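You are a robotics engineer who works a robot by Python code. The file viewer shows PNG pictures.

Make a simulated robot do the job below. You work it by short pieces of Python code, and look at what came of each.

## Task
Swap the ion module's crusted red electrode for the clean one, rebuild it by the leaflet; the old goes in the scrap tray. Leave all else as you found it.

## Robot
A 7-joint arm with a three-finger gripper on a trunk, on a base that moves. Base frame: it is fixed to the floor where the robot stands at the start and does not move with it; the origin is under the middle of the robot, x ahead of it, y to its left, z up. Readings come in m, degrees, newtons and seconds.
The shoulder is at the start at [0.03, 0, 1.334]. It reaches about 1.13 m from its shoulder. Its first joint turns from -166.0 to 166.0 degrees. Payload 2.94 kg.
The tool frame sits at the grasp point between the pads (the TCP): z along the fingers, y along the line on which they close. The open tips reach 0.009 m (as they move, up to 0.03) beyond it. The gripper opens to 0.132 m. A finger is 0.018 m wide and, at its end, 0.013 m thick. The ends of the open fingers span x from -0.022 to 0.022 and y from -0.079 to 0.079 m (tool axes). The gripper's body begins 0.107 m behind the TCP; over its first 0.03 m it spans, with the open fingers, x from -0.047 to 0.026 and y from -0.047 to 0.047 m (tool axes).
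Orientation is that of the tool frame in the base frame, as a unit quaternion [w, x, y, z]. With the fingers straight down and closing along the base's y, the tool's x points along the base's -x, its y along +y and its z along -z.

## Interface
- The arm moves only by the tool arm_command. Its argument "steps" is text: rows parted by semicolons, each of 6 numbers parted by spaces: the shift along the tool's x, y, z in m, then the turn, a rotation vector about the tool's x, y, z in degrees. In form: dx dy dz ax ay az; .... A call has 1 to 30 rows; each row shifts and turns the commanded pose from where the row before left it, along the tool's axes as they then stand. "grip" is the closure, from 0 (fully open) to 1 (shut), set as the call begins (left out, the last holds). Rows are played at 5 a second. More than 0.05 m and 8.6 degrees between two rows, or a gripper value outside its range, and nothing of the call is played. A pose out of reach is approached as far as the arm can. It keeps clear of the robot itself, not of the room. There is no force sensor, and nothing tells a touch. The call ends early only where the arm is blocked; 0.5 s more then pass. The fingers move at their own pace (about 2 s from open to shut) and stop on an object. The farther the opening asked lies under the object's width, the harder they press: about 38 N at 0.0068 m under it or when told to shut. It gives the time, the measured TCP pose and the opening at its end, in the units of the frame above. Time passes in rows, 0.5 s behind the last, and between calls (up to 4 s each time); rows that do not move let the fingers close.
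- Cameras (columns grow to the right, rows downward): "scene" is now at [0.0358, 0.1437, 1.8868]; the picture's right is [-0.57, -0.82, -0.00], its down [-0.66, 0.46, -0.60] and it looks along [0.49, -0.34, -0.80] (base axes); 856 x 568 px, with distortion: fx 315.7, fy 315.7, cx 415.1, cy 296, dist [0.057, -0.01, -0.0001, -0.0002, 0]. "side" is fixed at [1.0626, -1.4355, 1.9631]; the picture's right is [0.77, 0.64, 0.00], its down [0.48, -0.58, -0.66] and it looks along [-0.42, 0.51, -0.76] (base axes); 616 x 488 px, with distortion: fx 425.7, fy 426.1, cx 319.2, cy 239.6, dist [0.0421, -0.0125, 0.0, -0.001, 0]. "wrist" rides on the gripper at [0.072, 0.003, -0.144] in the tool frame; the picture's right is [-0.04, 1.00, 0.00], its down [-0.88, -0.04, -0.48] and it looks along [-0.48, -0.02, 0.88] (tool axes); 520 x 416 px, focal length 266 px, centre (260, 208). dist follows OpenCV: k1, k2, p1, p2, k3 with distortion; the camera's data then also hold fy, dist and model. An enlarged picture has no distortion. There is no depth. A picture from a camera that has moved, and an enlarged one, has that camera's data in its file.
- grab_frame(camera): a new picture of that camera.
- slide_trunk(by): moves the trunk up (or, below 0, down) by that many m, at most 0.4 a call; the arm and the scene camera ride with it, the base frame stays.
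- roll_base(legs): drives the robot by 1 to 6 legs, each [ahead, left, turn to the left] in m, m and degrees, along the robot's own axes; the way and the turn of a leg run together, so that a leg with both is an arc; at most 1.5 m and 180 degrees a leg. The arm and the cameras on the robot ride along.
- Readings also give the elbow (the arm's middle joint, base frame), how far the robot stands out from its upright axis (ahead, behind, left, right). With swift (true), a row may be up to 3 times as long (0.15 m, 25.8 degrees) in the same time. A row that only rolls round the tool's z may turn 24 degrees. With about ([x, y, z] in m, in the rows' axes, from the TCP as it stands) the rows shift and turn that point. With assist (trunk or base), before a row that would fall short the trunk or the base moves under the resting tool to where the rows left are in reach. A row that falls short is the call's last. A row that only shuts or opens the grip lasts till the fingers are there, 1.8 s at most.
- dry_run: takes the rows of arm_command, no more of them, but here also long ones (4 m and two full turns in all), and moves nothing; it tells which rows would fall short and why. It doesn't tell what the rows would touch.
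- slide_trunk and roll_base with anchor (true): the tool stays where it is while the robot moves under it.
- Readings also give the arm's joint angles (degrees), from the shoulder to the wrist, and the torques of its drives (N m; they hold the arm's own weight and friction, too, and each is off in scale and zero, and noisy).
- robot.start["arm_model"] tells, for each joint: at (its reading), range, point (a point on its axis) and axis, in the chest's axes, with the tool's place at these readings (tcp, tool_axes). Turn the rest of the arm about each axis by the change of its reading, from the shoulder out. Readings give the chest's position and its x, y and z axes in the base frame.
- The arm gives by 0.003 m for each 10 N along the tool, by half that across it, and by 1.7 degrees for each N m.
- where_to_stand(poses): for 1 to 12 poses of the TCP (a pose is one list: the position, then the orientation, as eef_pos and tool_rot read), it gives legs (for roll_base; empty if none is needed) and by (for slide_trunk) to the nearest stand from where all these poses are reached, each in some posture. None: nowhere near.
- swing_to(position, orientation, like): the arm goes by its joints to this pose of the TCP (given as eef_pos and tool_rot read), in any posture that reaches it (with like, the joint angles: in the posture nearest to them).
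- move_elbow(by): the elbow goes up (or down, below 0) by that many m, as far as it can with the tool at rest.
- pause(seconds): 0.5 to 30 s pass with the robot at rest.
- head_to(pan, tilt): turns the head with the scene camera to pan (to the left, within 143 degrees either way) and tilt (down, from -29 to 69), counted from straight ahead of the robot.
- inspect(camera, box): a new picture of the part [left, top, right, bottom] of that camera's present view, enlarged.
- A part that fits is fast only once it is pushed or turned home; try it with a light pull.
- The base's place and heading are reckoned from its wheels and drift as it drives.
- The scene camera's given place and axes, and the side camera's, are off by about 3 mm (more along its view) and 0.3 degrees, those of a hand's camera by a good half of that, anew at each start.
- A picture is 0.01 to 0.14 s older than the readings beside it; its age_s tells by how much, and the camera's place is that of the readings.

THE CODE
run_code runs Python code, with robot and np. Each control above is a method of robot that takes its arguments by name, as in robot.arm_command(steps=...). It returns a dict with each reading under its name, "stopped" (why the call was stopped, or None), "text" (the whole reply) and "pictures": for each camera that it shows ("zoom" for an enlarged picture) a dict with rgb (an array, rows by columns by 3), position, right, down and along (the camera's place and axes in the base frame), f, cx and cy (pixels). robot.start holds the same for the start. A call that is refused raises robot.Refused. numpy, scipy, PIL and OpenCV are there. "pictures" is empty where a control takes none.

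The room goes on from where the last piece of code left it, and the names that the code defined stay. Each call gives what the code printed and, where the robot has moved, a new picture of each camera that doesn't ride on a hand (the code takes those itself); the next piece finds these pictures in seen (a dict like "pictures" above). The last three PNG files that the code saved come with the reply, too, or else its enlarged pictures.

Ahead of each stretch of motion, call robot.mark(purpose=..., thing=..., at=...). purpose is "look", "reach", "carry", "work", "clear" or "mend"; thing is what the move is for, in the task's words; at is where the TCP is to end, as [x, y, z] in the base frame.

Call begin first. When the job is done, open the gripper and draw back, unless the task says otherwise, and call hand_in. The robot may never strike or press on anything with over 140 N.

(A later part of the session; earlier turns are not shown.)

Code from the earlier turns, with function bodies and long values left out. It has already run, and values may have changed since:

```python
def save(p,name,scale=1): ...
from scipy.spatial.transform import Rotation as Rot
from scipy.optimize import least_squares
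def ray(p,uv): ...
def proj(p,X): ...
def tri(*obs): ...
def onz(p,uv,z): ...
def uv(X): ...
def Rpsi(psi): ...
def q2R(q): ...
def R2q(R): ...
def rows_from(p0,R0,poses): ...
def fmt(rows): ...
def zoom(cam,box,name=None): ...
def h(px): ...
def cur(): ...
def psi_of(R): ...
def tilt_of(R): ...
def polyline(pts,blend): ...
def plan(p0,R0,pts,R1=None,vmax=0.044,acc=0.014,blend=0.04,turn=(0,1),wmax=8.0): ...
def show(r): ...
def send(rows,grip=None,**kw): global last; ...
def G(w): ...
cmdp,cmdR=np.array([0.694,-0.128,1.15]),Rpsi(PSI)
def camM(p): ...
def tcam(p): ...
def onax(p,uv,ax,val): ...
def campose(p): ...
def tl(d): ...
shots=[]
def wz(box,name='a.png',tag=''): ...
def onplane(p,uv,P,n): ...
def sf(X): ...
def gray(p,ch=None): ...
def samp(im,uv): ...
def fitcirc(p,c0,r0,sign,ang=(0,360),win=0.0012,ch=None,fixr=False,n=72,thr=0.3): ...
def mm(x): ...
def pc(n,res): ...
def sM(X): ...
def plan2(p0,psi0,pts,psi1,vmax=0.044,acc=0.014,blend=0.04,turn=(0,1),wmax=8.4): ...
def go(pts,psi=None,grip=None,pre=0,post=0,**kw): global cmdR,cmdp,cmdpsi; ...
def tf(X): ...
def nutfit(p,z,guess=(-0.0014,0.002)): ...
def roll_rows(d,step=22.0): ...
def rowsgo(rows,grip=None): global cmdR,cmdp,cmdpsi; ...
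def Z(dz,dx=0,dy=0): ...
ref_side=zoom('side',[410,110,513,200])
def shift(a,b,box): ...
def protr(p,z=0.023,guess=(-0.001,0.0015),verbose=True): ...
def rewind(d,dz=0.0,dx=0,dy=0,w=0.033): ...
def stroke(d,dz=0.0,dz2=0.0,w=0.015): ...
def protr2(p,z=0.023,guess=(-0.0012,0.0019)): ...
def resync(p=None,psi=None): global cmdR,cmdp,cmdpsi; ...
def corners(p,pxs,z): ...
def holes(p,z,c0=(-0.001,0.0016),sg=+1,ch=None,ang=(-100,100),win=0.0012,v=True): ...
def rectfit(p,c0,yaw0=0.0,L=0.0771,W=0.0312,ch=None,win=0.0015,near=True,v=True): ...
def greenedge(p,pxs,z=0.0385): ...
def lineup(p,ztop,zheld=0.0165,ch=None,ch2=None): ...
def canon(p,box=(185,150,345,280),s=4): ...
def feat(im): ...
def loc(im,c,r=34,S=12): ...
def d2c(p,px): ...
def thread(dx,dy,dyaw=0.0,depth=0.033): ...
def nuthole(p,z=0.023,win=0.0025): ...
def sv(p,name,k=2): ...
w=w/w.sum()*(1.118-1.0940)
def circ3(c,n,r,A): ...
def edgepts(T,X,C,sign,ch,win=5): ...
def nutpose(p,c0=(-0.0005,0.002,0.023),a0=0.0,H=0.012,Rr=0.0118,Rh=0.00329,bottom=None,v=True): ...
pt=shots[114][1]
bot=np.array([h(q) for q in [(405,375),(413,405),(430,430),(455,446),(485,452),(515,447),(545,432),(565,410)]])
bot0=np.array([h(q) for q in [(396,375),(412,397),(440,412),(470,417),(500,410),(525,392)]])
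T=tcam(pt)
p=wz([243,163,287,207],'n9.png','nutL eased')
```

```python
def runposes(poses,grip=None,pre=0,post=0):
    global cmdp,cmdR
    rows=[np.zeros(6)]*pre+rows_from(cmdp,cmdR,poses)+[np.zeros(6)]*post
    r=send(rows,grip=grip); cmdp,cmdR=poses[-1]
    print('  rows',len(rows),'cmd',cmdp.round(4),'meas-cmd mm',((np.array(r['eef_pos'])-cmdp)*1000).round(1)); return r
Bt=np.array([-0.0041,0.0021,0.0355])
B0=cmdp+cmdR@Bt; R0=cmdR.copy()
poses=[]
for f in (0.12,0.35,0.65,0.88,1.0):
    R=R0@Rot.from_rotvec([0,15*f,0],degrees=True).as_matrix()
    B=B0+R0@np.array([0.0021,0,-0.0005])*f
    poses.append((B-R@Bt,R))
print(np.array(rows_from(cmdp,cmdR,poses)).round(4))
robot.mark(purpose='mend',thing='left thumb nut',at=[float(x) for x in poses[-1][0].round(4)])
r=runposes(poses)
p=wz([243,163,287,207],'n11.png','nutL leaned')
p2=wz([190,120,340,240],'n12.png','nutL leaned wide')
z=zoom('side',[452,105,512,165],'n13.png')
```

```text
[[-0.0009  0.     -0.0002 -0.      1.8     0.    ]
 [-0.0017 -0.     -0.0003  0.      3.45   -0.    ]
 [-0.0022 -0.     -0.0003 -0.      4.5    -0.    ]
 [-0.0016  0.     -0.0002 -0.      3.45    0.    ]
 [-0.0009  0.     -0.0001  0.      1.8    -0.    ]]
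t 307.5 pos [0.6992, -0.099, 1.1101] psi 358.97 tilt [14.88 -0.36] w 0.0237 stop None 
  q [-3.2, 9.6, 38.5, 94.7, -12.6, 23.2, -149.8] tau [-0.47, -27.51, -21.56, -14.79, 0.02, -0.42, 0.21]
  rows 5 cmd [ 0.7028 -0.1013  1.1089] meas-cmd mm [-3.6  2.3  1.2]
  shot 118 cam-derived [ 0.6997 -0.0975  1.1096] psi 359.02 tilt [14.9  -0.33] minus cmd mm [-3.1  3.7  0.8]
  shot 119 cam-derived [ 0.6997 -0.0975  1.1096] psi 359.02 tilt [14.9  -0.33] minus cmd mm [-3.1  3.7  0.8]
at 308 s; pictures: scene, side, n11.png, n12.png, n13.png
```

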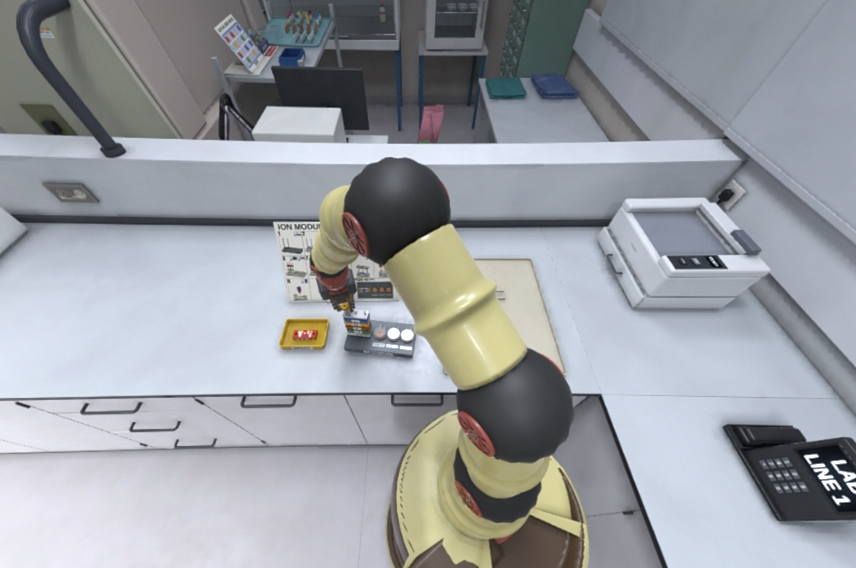

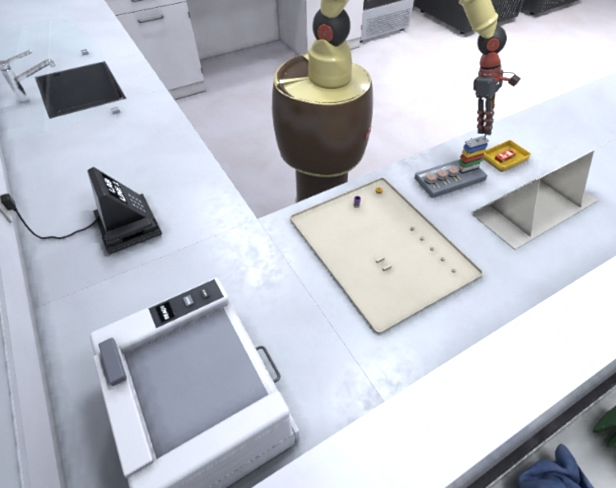

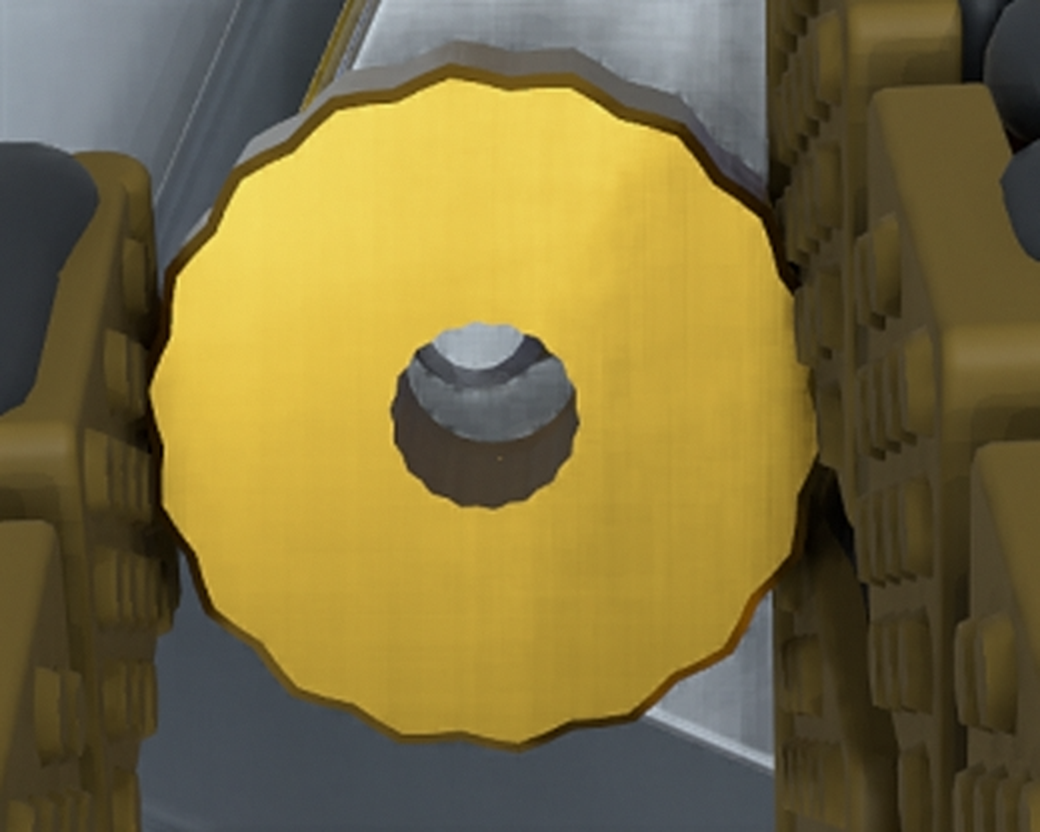

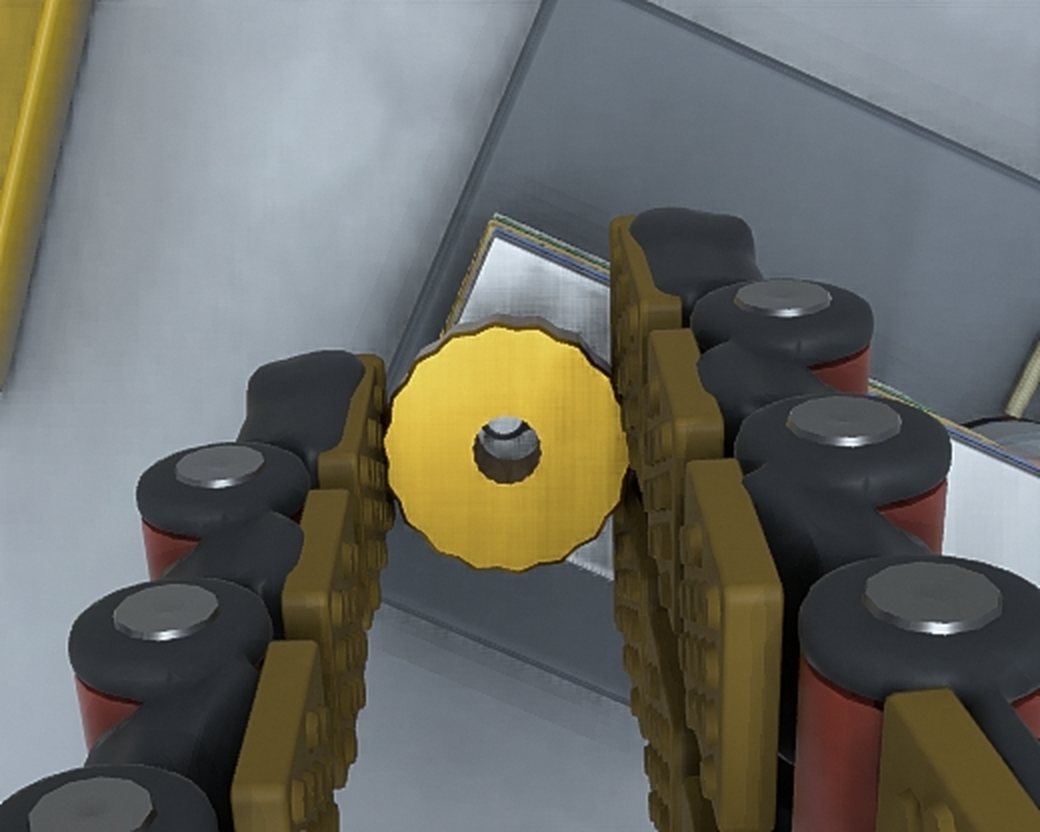

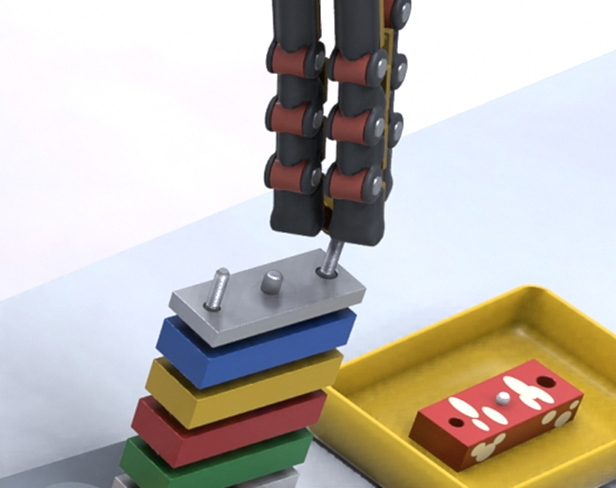

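```python
def bore_vs_rod(p,gap,gb=(492,356),gr=(478,319),Bt=Bt):
    P,R=campose(p); Bw=P+R@Bt
    q=dict(p); psi=psi_of(R)
    cb=onz(p,h(gb),Bw[2]); a=fitcirc(p,cb,0.00329,-1,ang=(psi+120,psi+240),win=0.0004,fixr=True)
    cr=onz(p,h(gr),Bw[2]-gap); b=fitcirc(p,cr,0.002,-1,ang=(psi+125,psi+235),win=0.0004,fixr=True)
    top=fitcirc(p,a[0]+[0,0,0.013],0.00329,+1,win=0.0008,ch=(1,0,-1))
    print('bore bottom',mm(a[0]),mm(a[2]),'top',mm(top[0]),mm(2*top[1]),'rod',mm(b[0]),mm(b[2]),'rod - bore',mm(b[0]-a[0]))
    return b[0]-a[0]
for gap in (0.001,0.0025,0.004): d=bore_vs_rod(p,gap)
```

```text
bore bottom [ 705.14 -100.04 1074.28] 0.03 top [ 704.85  -99.66 1087.28] 6.71 rod [ 706.61  -99.47 1073.28] 0.01 rod - bore [ 1.47  0.57 -1.  ]
bore bottom [ 705.14 -100.04 1074.28] 0.03 top [ 704.85  -99.66 1087.28] 6.71 rod [ 706.39  -99.45 1071.78] 0.01 rod - bore [ 1.25  0.58 -2.5 ]
bore bottom [ 705.14 -100.04 1074.28] 0.03 top [ 704.85  -99.66 1087.28] 6.71 rod [ 706.18  -99.44 1070.28] 0.01 rod - bore [ 1.04  0.59 -4.  ]
at 308 s; pictures: none, as the robot has not moved
```

```python
def mv(*ds,grip=None):
    poses=[];q=cmdp.copy()
    for d in ds: q=q+np.array(d,float)/1000; poses.append((q.copy(),cmdR.copy()))
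    return runposes(poses,grip=grip)
robot.mark(purpose='mend',thing='left thumb nut',at=[0.7038,-0.1007,1.099])
r=mv((1.0,0.6,-1.0),(0,0,-1.0))
p=wz([243,163,287,207],'n14.png','nutL aligned')
```

```text
t 308.4 pos [0.7, -0.0996, 1.1083] psi 358.97 tilt [14.76 -0.36] w 0.0237 stop None 
  q [-3.1, 10.0, 38.5, 94.4, -12.5, 23.2, -149.9] tau [0.88, -27.53, -21.89, -14.95, -0.02, -0.44, 0.09]
  rows 2 cmd [ 0.7038 -0.1007  1.1069] meas-cmd mm [-3.8  1.1  1.4]
  shot 120 cam-derived [ 0.7024 -0.0963  1.1072] psi 359.07 tilt [14.87 -0.34] minus cmd mm [-1.4  4.4  0.4]
at 308 s; pictures: scene, side, n14.png
```

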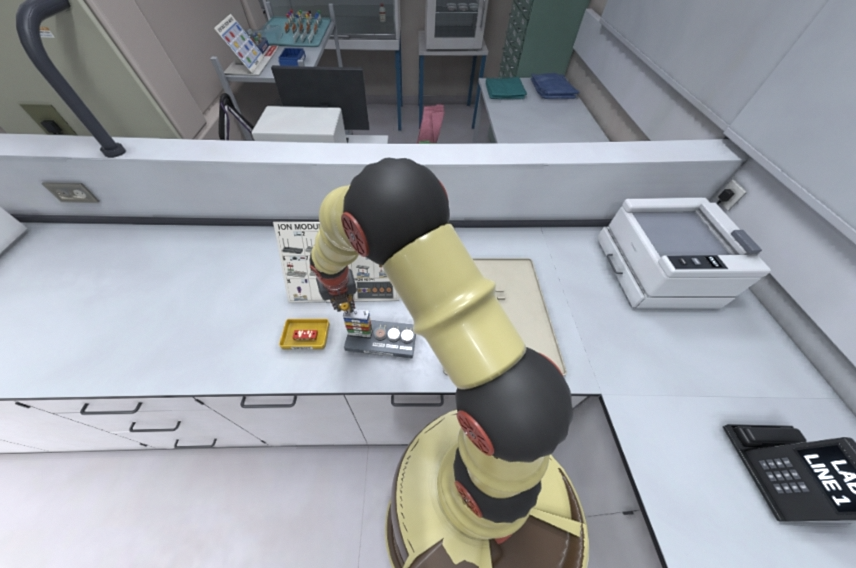

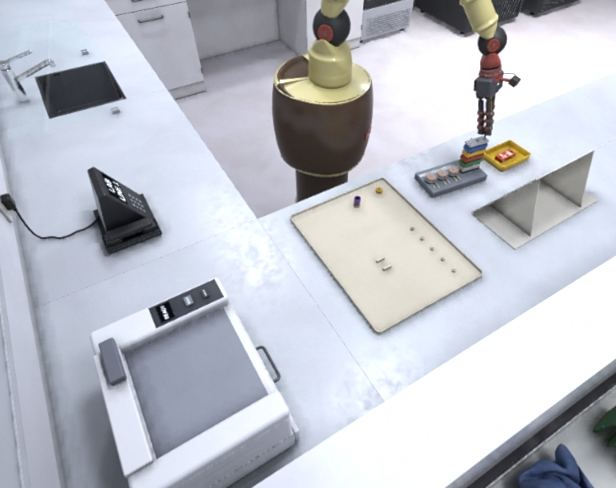

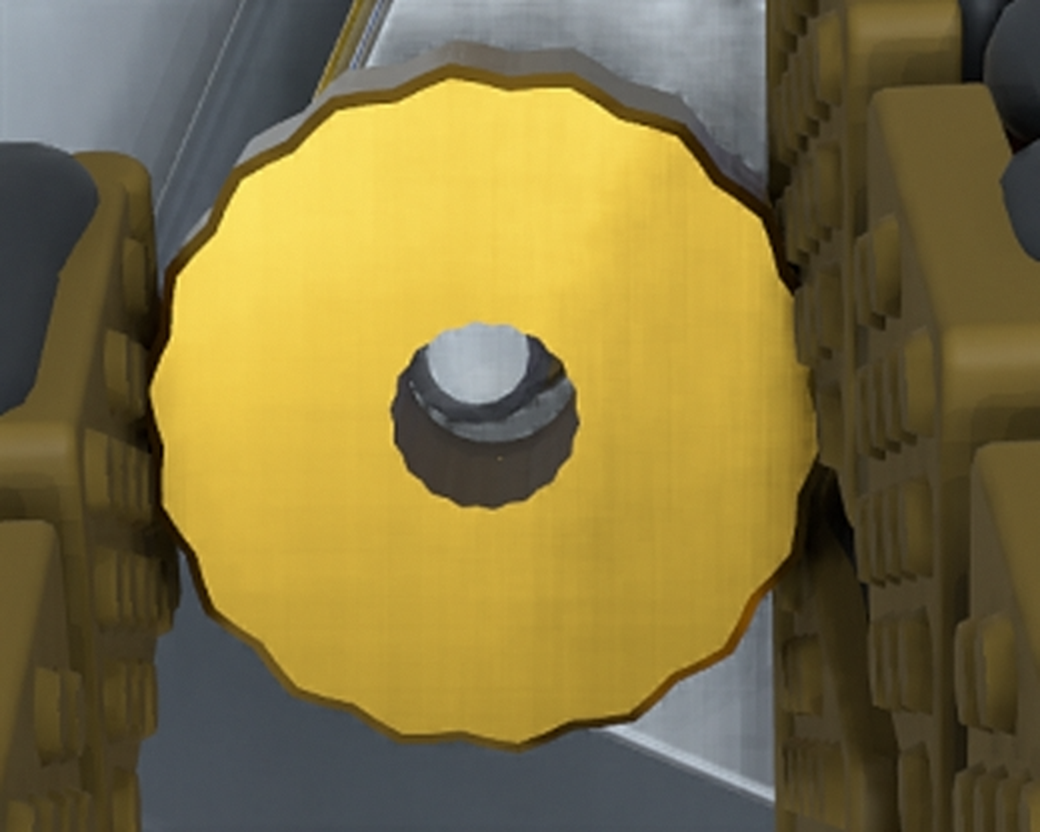

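```python
r=mv((0,0.5,-1.2),(0,0,-1.8))
p=wz([243,163,287,207],'n15.png','nutL entered')
```

```text
t 309.1 pos [0.7005, -0.0992, 1.1043] psi 358.97 tilt [14.76 -0.36] w 0.0237 stop None 
  q [-3.2, 10.2, 38.7, 94.3, -12.7, 22.9, -149.7] tau [0.57, -29.3, -21.51, -14.14, -0.07, -0.62, 0.25]
  rows 2 cmd [ 0.7038 -0.1002  1.1039] meas-cmd mm [-3.3  1.   0.4]
  shot 121 cam-derived [ 0.7012 -0.0974  1.1034] psi 359.09 tilt [14.89 -0.37] minus cmd mm [-2.6  2.8 -0.4]
at 309 s; pictures: scene, side, n15.png
```

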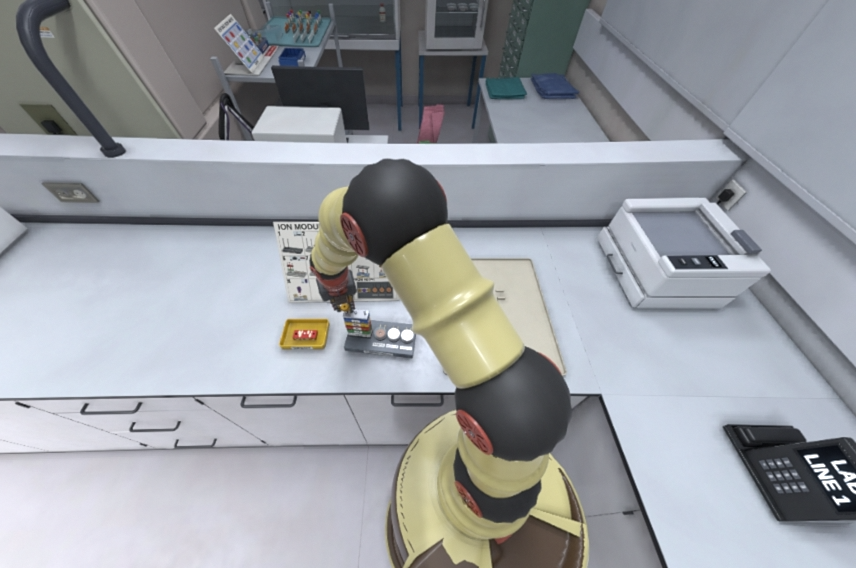

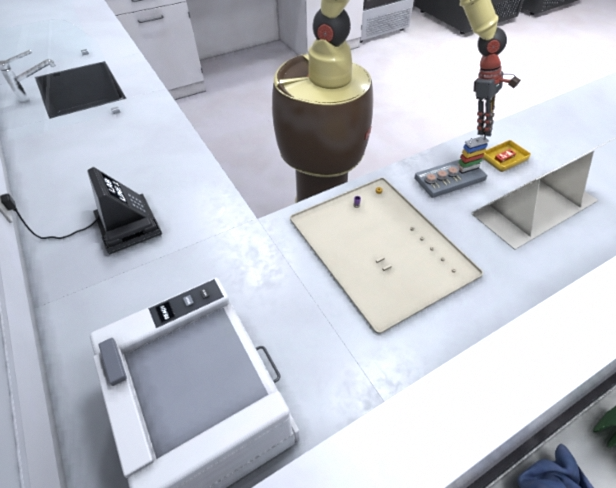

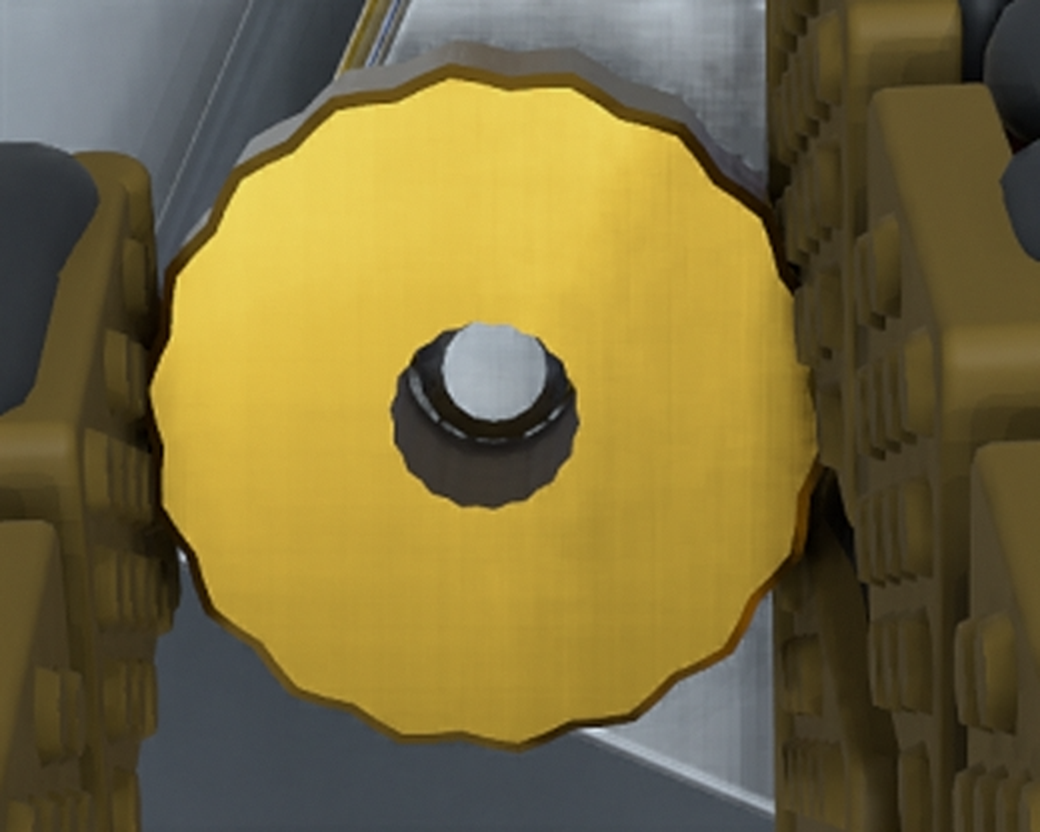

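```python
r=mv((-0.2,0,-1.8),(0,0,-2.2),(0,0,-1.5))
p=wz([243,163,287,207],'n16.png','nutL slid on')
z=zoom('side',[452,105,512,165],'n17.png')
```

```text
t 310.1 pos [0.7005, -0.0982, 1.0987] psi 358.99 tilt [14.76 -0.47] w 0.0237 stop None 
  q [-3.3, 10.7, 39.1, 94.1, -13.2, 22.4, -149.0] tau [-1.89, -28.28, -21.85, -15.91, 0.03, -0.71, 0.22]
  rows 3 cmd [ 0.7036 -0.1002  1.0984] meas-cmd mm [-3.1  2.   0.3]
  shot 122 cam-derived [ 0.7017 -0.0954  1.0992] psi 358.94 tilt [14.74 -0.38] minus cmd mm [-1.8  4.8  0.9]
at 310 s; pictures: scene, side, n16.png, n17.png
```

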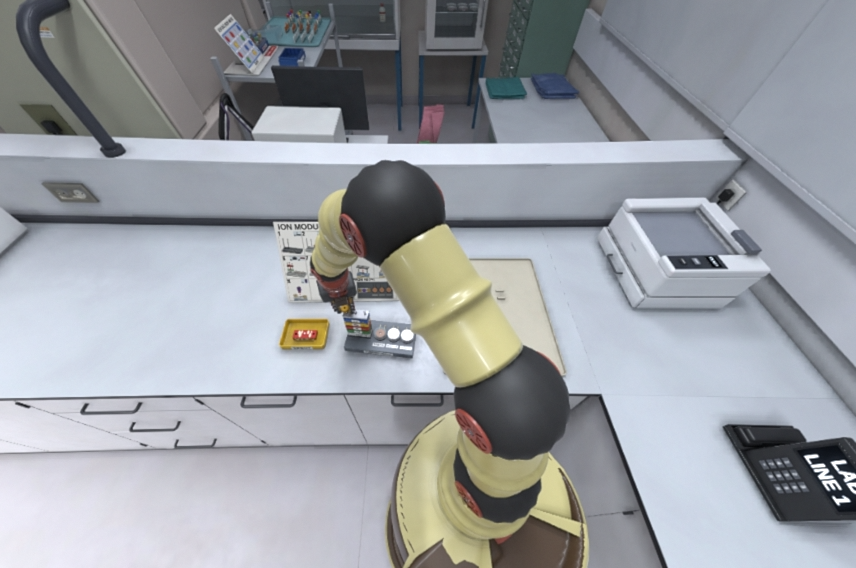

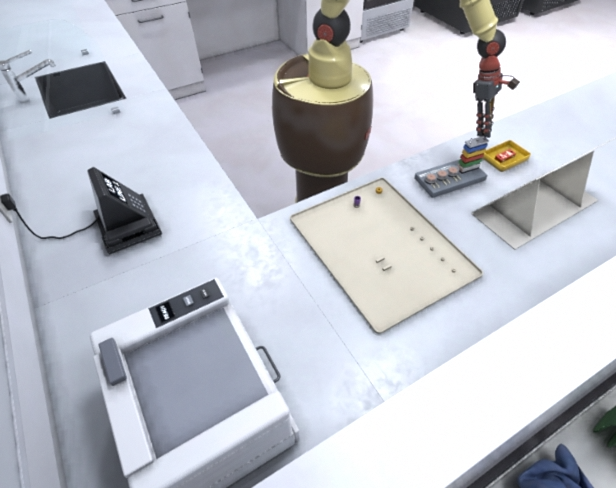

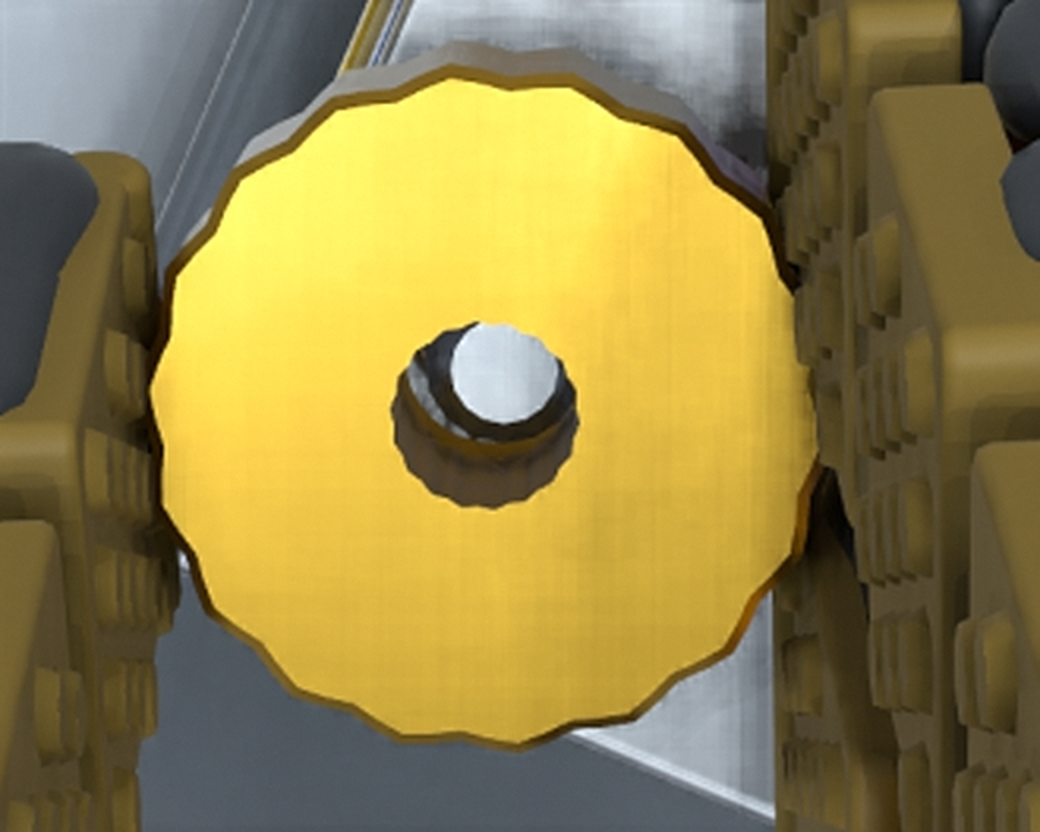

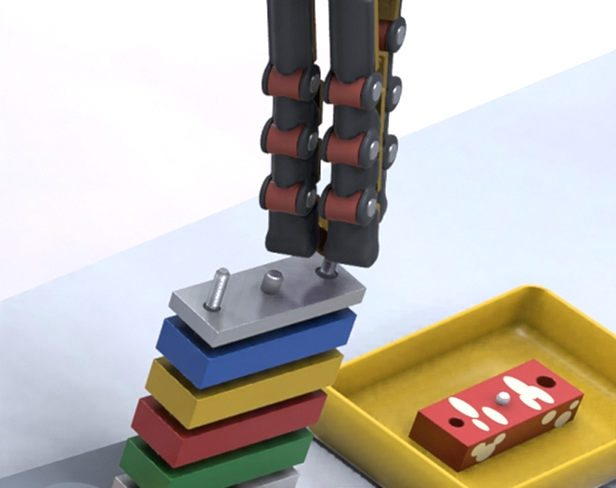

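```python
robot.mark(purpose='mend',thing='left thumb nut',at=[0.7097,-0.1016,1.0945])
Pend=np.array([0.7097,-0.1016,1.0945]); Rend=Rpsi(359.0)
Ct=np.array([-0.001,0.002,0.028]); C0=cmdp+cmdR@Ct; C1=Pend+Rend@Ct
rv=Rot.from_matrix(cmdR.T@Rend).as_rotvec(); poses=[]
for f,g in zip((0.12,0.35,0.65,0.88,1.0),(0.0,0.2,0.5,0.85,1.0)):
    R=cmdR@Rot.from_rotvec(rv*f).as_matrix(); C=C0+(C1-C0)*np.array([f,f,g]); poses.append((C-R@Ct,R))
print(C0,C1)
r=send([Z(0)],grip=G(0.033))
r=runposes(poses); resync(Pend,359.0)
p=wz([243,163,287,207],'n18.png','nutL at thread start')
protr(p); protr2(p)
p2=wz([190,120,340,240],'n19.png','nutL at thread start wide')
```

```text
[ 0.7098 -0.1023  1.071 ] [ 0.7087 -0.1036  1.0665]
t 311.1 pos [0.6997, -0.0968, 1.1] psi 359.09 tilt [14.65 -0.35] w 0.0332 stop None 
  q [-3.4, 10.7, 39.0, 94.1, -13.2, 22.6, -148.9] tau [0.62, -28.75, -21.3, -15.17, 0.04, -0.65, 0.11]
t 312.6 pos [0.7067, -0.0995, 1.0961] psi 358.97 tilt [-0.12 -0.23] w 0.0332 stop None 
  q [-0.8, 20.3, 32.5, 85.6, -0.2, 41.4, -163.1] tau [0.38, -32.65, -22.24, -14.77, 0.18, 0.19, 0.19]
  rows 5 cmd [ 0.7097 -0.1016  1.0945] meas-cmd mm [-3.   2.1  1.6]
  shot 123 cam-derived [ 0.7068 -0.0976  1.0949] psi 358.99 tilt [ 0.02 -0.23] minus cmd mm [-2.9  4.   0.4]
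hole [-0.93  1.42 23.  ] 6.65 tip [-0.26  1.44 23.  ] 3.95 protrusion -1.52
hole [-0.93  1.42 23.  ] 6.65 protrusion -1.6 edge 30.3
  shot 124 cam-derived [ 0.7068 -0.0976  1.0949] psi 358.99 tilt [ 0.02 -0.23] minus cmd mm [-2.9  4.   0.4]
at 313 s; pictures: scene, side, n18.png, n19.png
```

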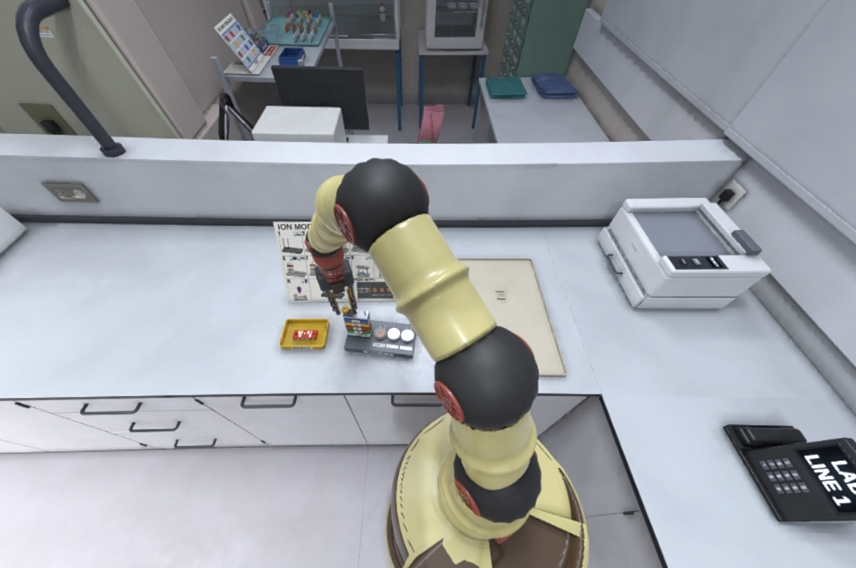

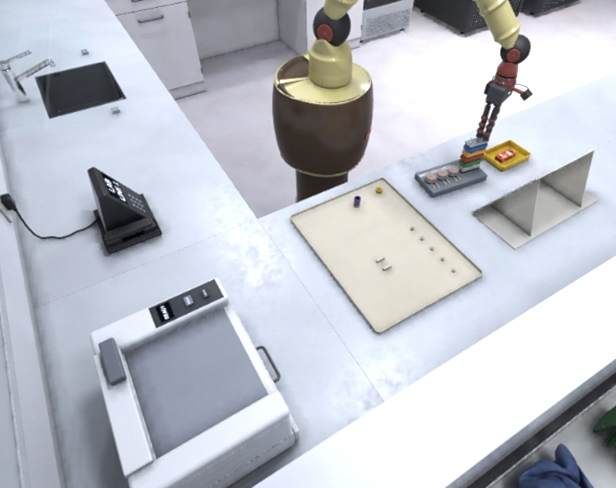

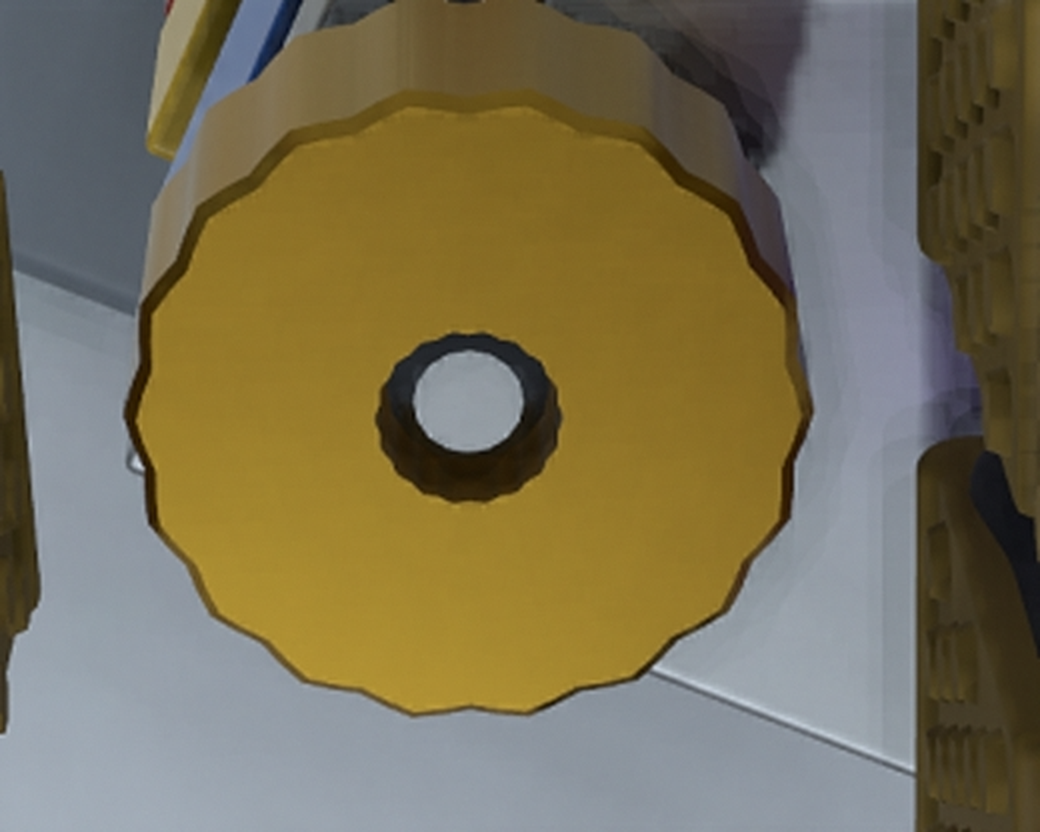

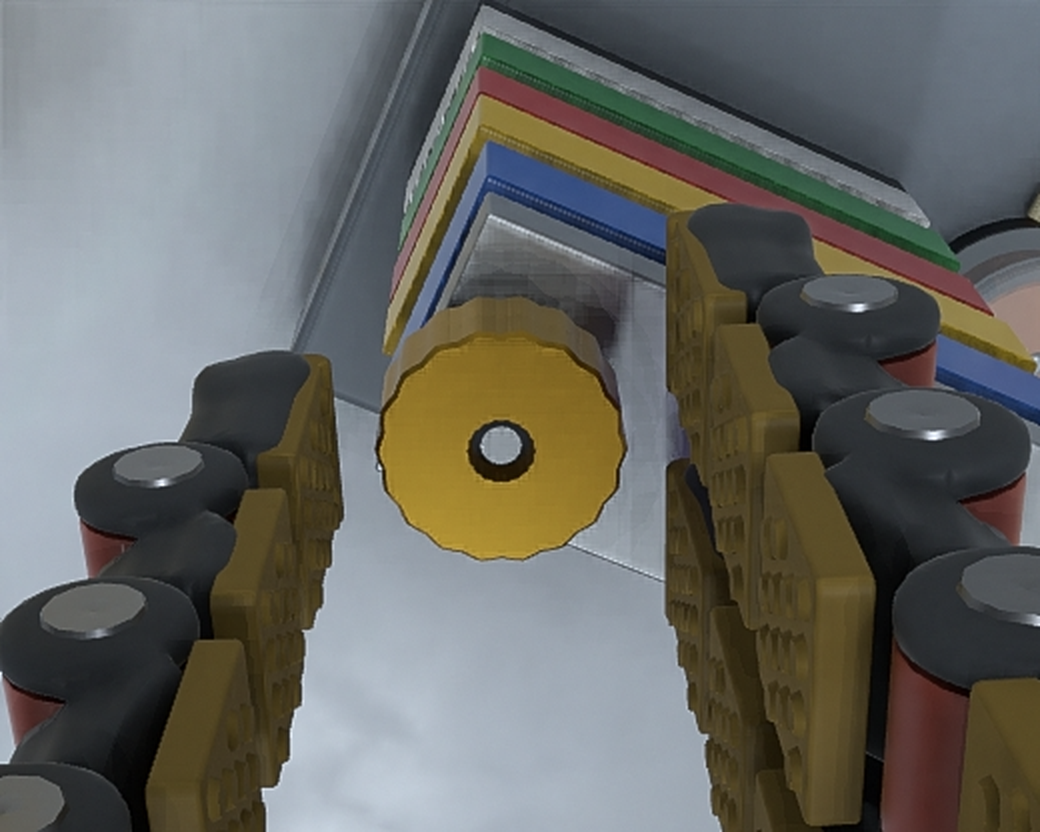

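```python
robot.mark(purpose='work',thing='left thumb nut',at=[0.7097,-0.1016,1.0905])
r=stroke(-327.5,dz=0.001)
p=wz([243,163,287,207],'n20.png','nutL in 1'); protr(p); protr2(p)
```

```text
t 317.3 pos [0.706, -0.099, 1.0957] psi 31.32 tilt [ 0.03 -0.11] w 0.0231 stop None 
  q [-0.7, 20.3, 33.0, 85.2, 0.0, 41.3, 164.4] tau [2.25, -31.25, -22.02, -15.5, -0.34, -0.39, 0.29]
  rows 17 cmd [ 0.7097 -0.1016  1.0935] psi 31.50 meas-cmd mm [-3.7  2.6  2.2] dpsi -0.18
  shot 125 cam-derived [ 0.7061 -0.0975  1.0946] psi 31.27 tilt [ 0.12 -0.01] minus cmd mm [-3.6  4.1  1.1]
hole [-1.63  2.19 23.  ] 6.65 tip [-1.34  2.22 23.  ] 3.96 protrusion -0.65
hole [-1.63  2.19 23.  ] 6.65 protrusion -0.68 edge 28.1
at 317 s; pictures: scene, side, n20.png
```

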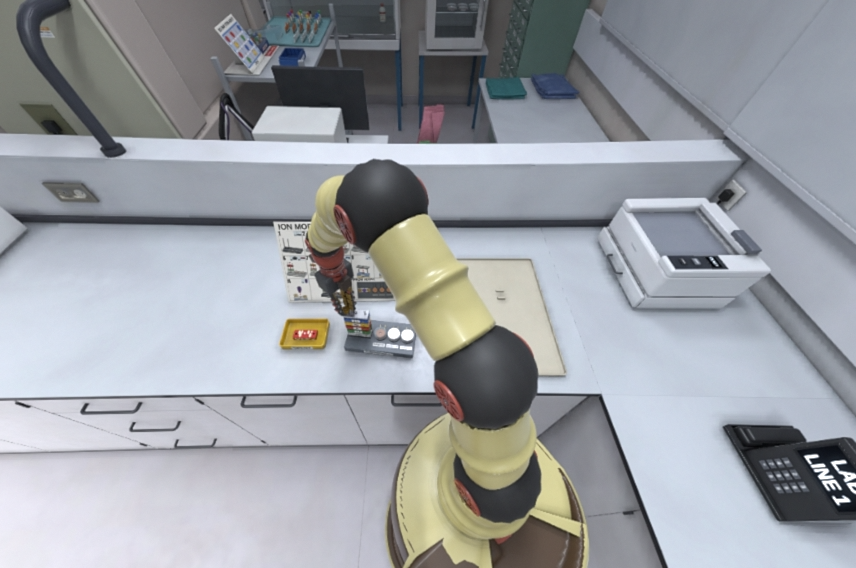

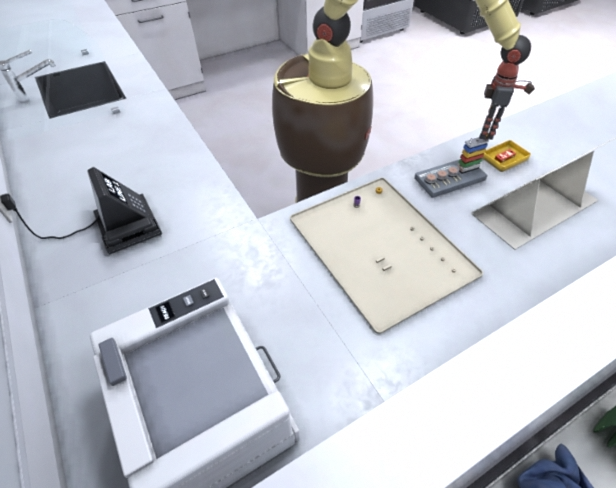

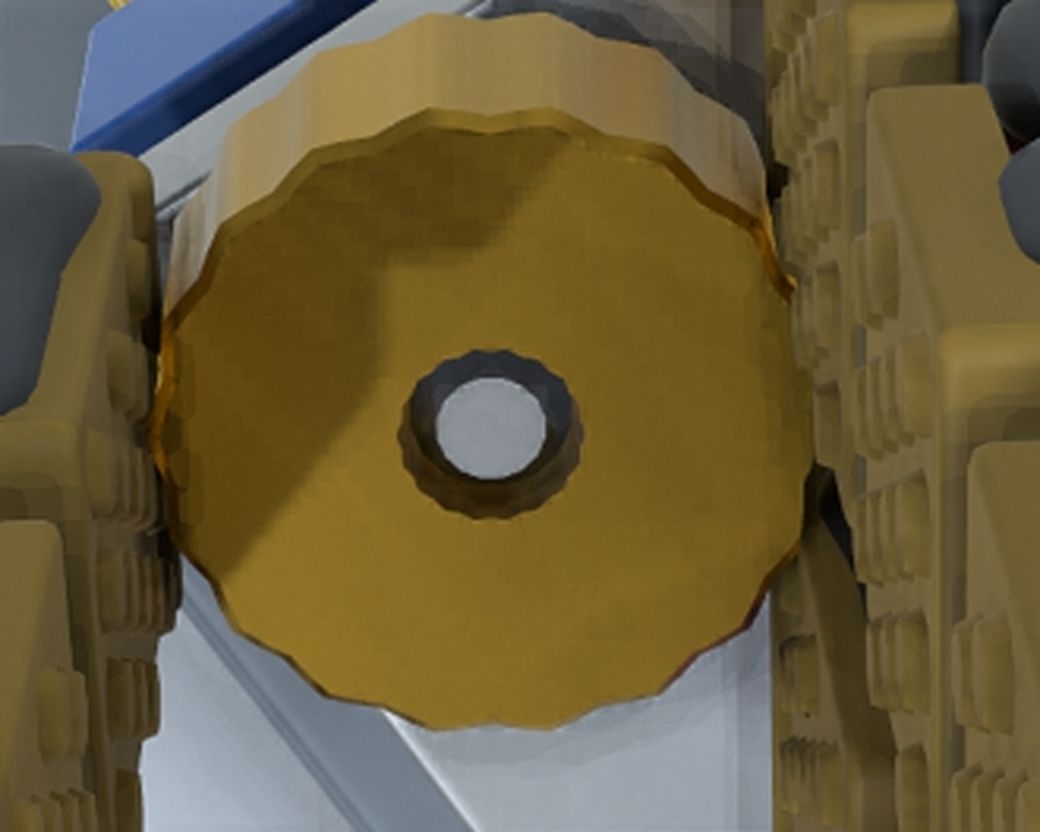

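```python
for k in (2,3):
    r=rewind(327.5)
    r=stroke(-327.5,dz=0.0009)
    p=wz([243,163,287,207],'n2%d.png'%k,'nutL in %d'%k); a=protr(p); b=protr2(p)
    if r['stopped'] or abs(b-(-0.00157+0.00091*k))>0.0004: print('unexpected'); break
print(shift(ref_side, zoom('side',[410,110,513,200]),(20,300,250,480)))
```

```text
t 321.5 pos [0.7062, -0.0993, 1.0933] psi 358.97 tilt [ 0.11 -0.46] w 0.0332 stop None 
  q [-0.8, 20.3, 32.8, 85.4, -0.6, 41.2, -162.8] tau [-0.02, -32.04, -21.94, -14.53, -0.01, -0.04, 0.22]
  rows 16 cmd [ 0.7097 -0.1016  1.0935] psi 359.00 meas-cmd mm [-3.5  2.3 -0.2] dpsi -0.03
t 326.2 pos [0.7067, -0.0993, 1.0942] psi 30.96 tilt [-0.08 -0.14] w 0.0232 stop None 
  q [-0.7, 20.3, 33.1, 85.1, 0.0, 41.3, 164.7] tau [2.41, -33.77, -22.34, -15.5, -0.29, -0.19, 0.17]
  rows 17 cmd [ 0.7097 -0.1016  1.0926] psi 31.50 meas-cmd mm [-3.   2.3  1.6] dpsi -0.54
  shot 126 cam-derived [ 0.7071 -0.0987  1.0928] psi 31.05 tilt [ 0.01 -0.14] minus cmd mm [-2.6  2.9  0.2]
hole [-1.7   2.08 23.  ] 6.68 tip [-1.84  2.07 23.  ] 4.0 protrusion 0.3
hole [-1.7   2.08 23.  ] 6.68 protrusion 0.34 edge 27.0
t 330.2 pos [0.7062, -0.1, 1.0935] psi 358.97 tilt [-0.12 -0.34] w 0.0333 stop None 
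  q [-0.8, 20.2, 33.0, 85.4, -0.5, 41.3, -162.7] tau [-0.38, -32.2, -22.45, -15.46, 0.06, 0.05, 0.26]
  rows 16 cmd [ 0.7097 -0.1016  1.0926] psi 359.00 meas-cmd mm [-3.5  1.6  0.9] dpsi -0.03
t 334.9 pos [0.7069, -0.1, 1.0934] psi 31.32 tilt [ 0.06 -0.22] w 0.0228 stop None 
  q [-0.8, 20.3, 33.2, 85.0, -0.3, 41.3, 164.6] tau [-0.44, -31.25, -21.77, -17.22, 0.14, -0.65, 0.06]
  rows 17 cmd [ 0.7097 -0.1016  1.0917] psi 31.50 meas-cmd mm [-2.8  1.6  1.7] dpsi -0.18
  shot 127 cam-derived [ 0.7077 -0.098   1.0929] psi 31.33 tilt [ 0.05 -0.22] minus cmd mm [-2.   3.6  1.2]
hole [-0.95  1.65 23.  ] 6.34 tip [-1.59  1.46 23.  ] 4.0 protrusion 1.47
hole [-0.95  1.65 23.  ] 6.34 protrusion 1.49 edge 23.4
[-0.03  0.01]
at 335 s; pictures: scene, side, n22.png, n23.png
```

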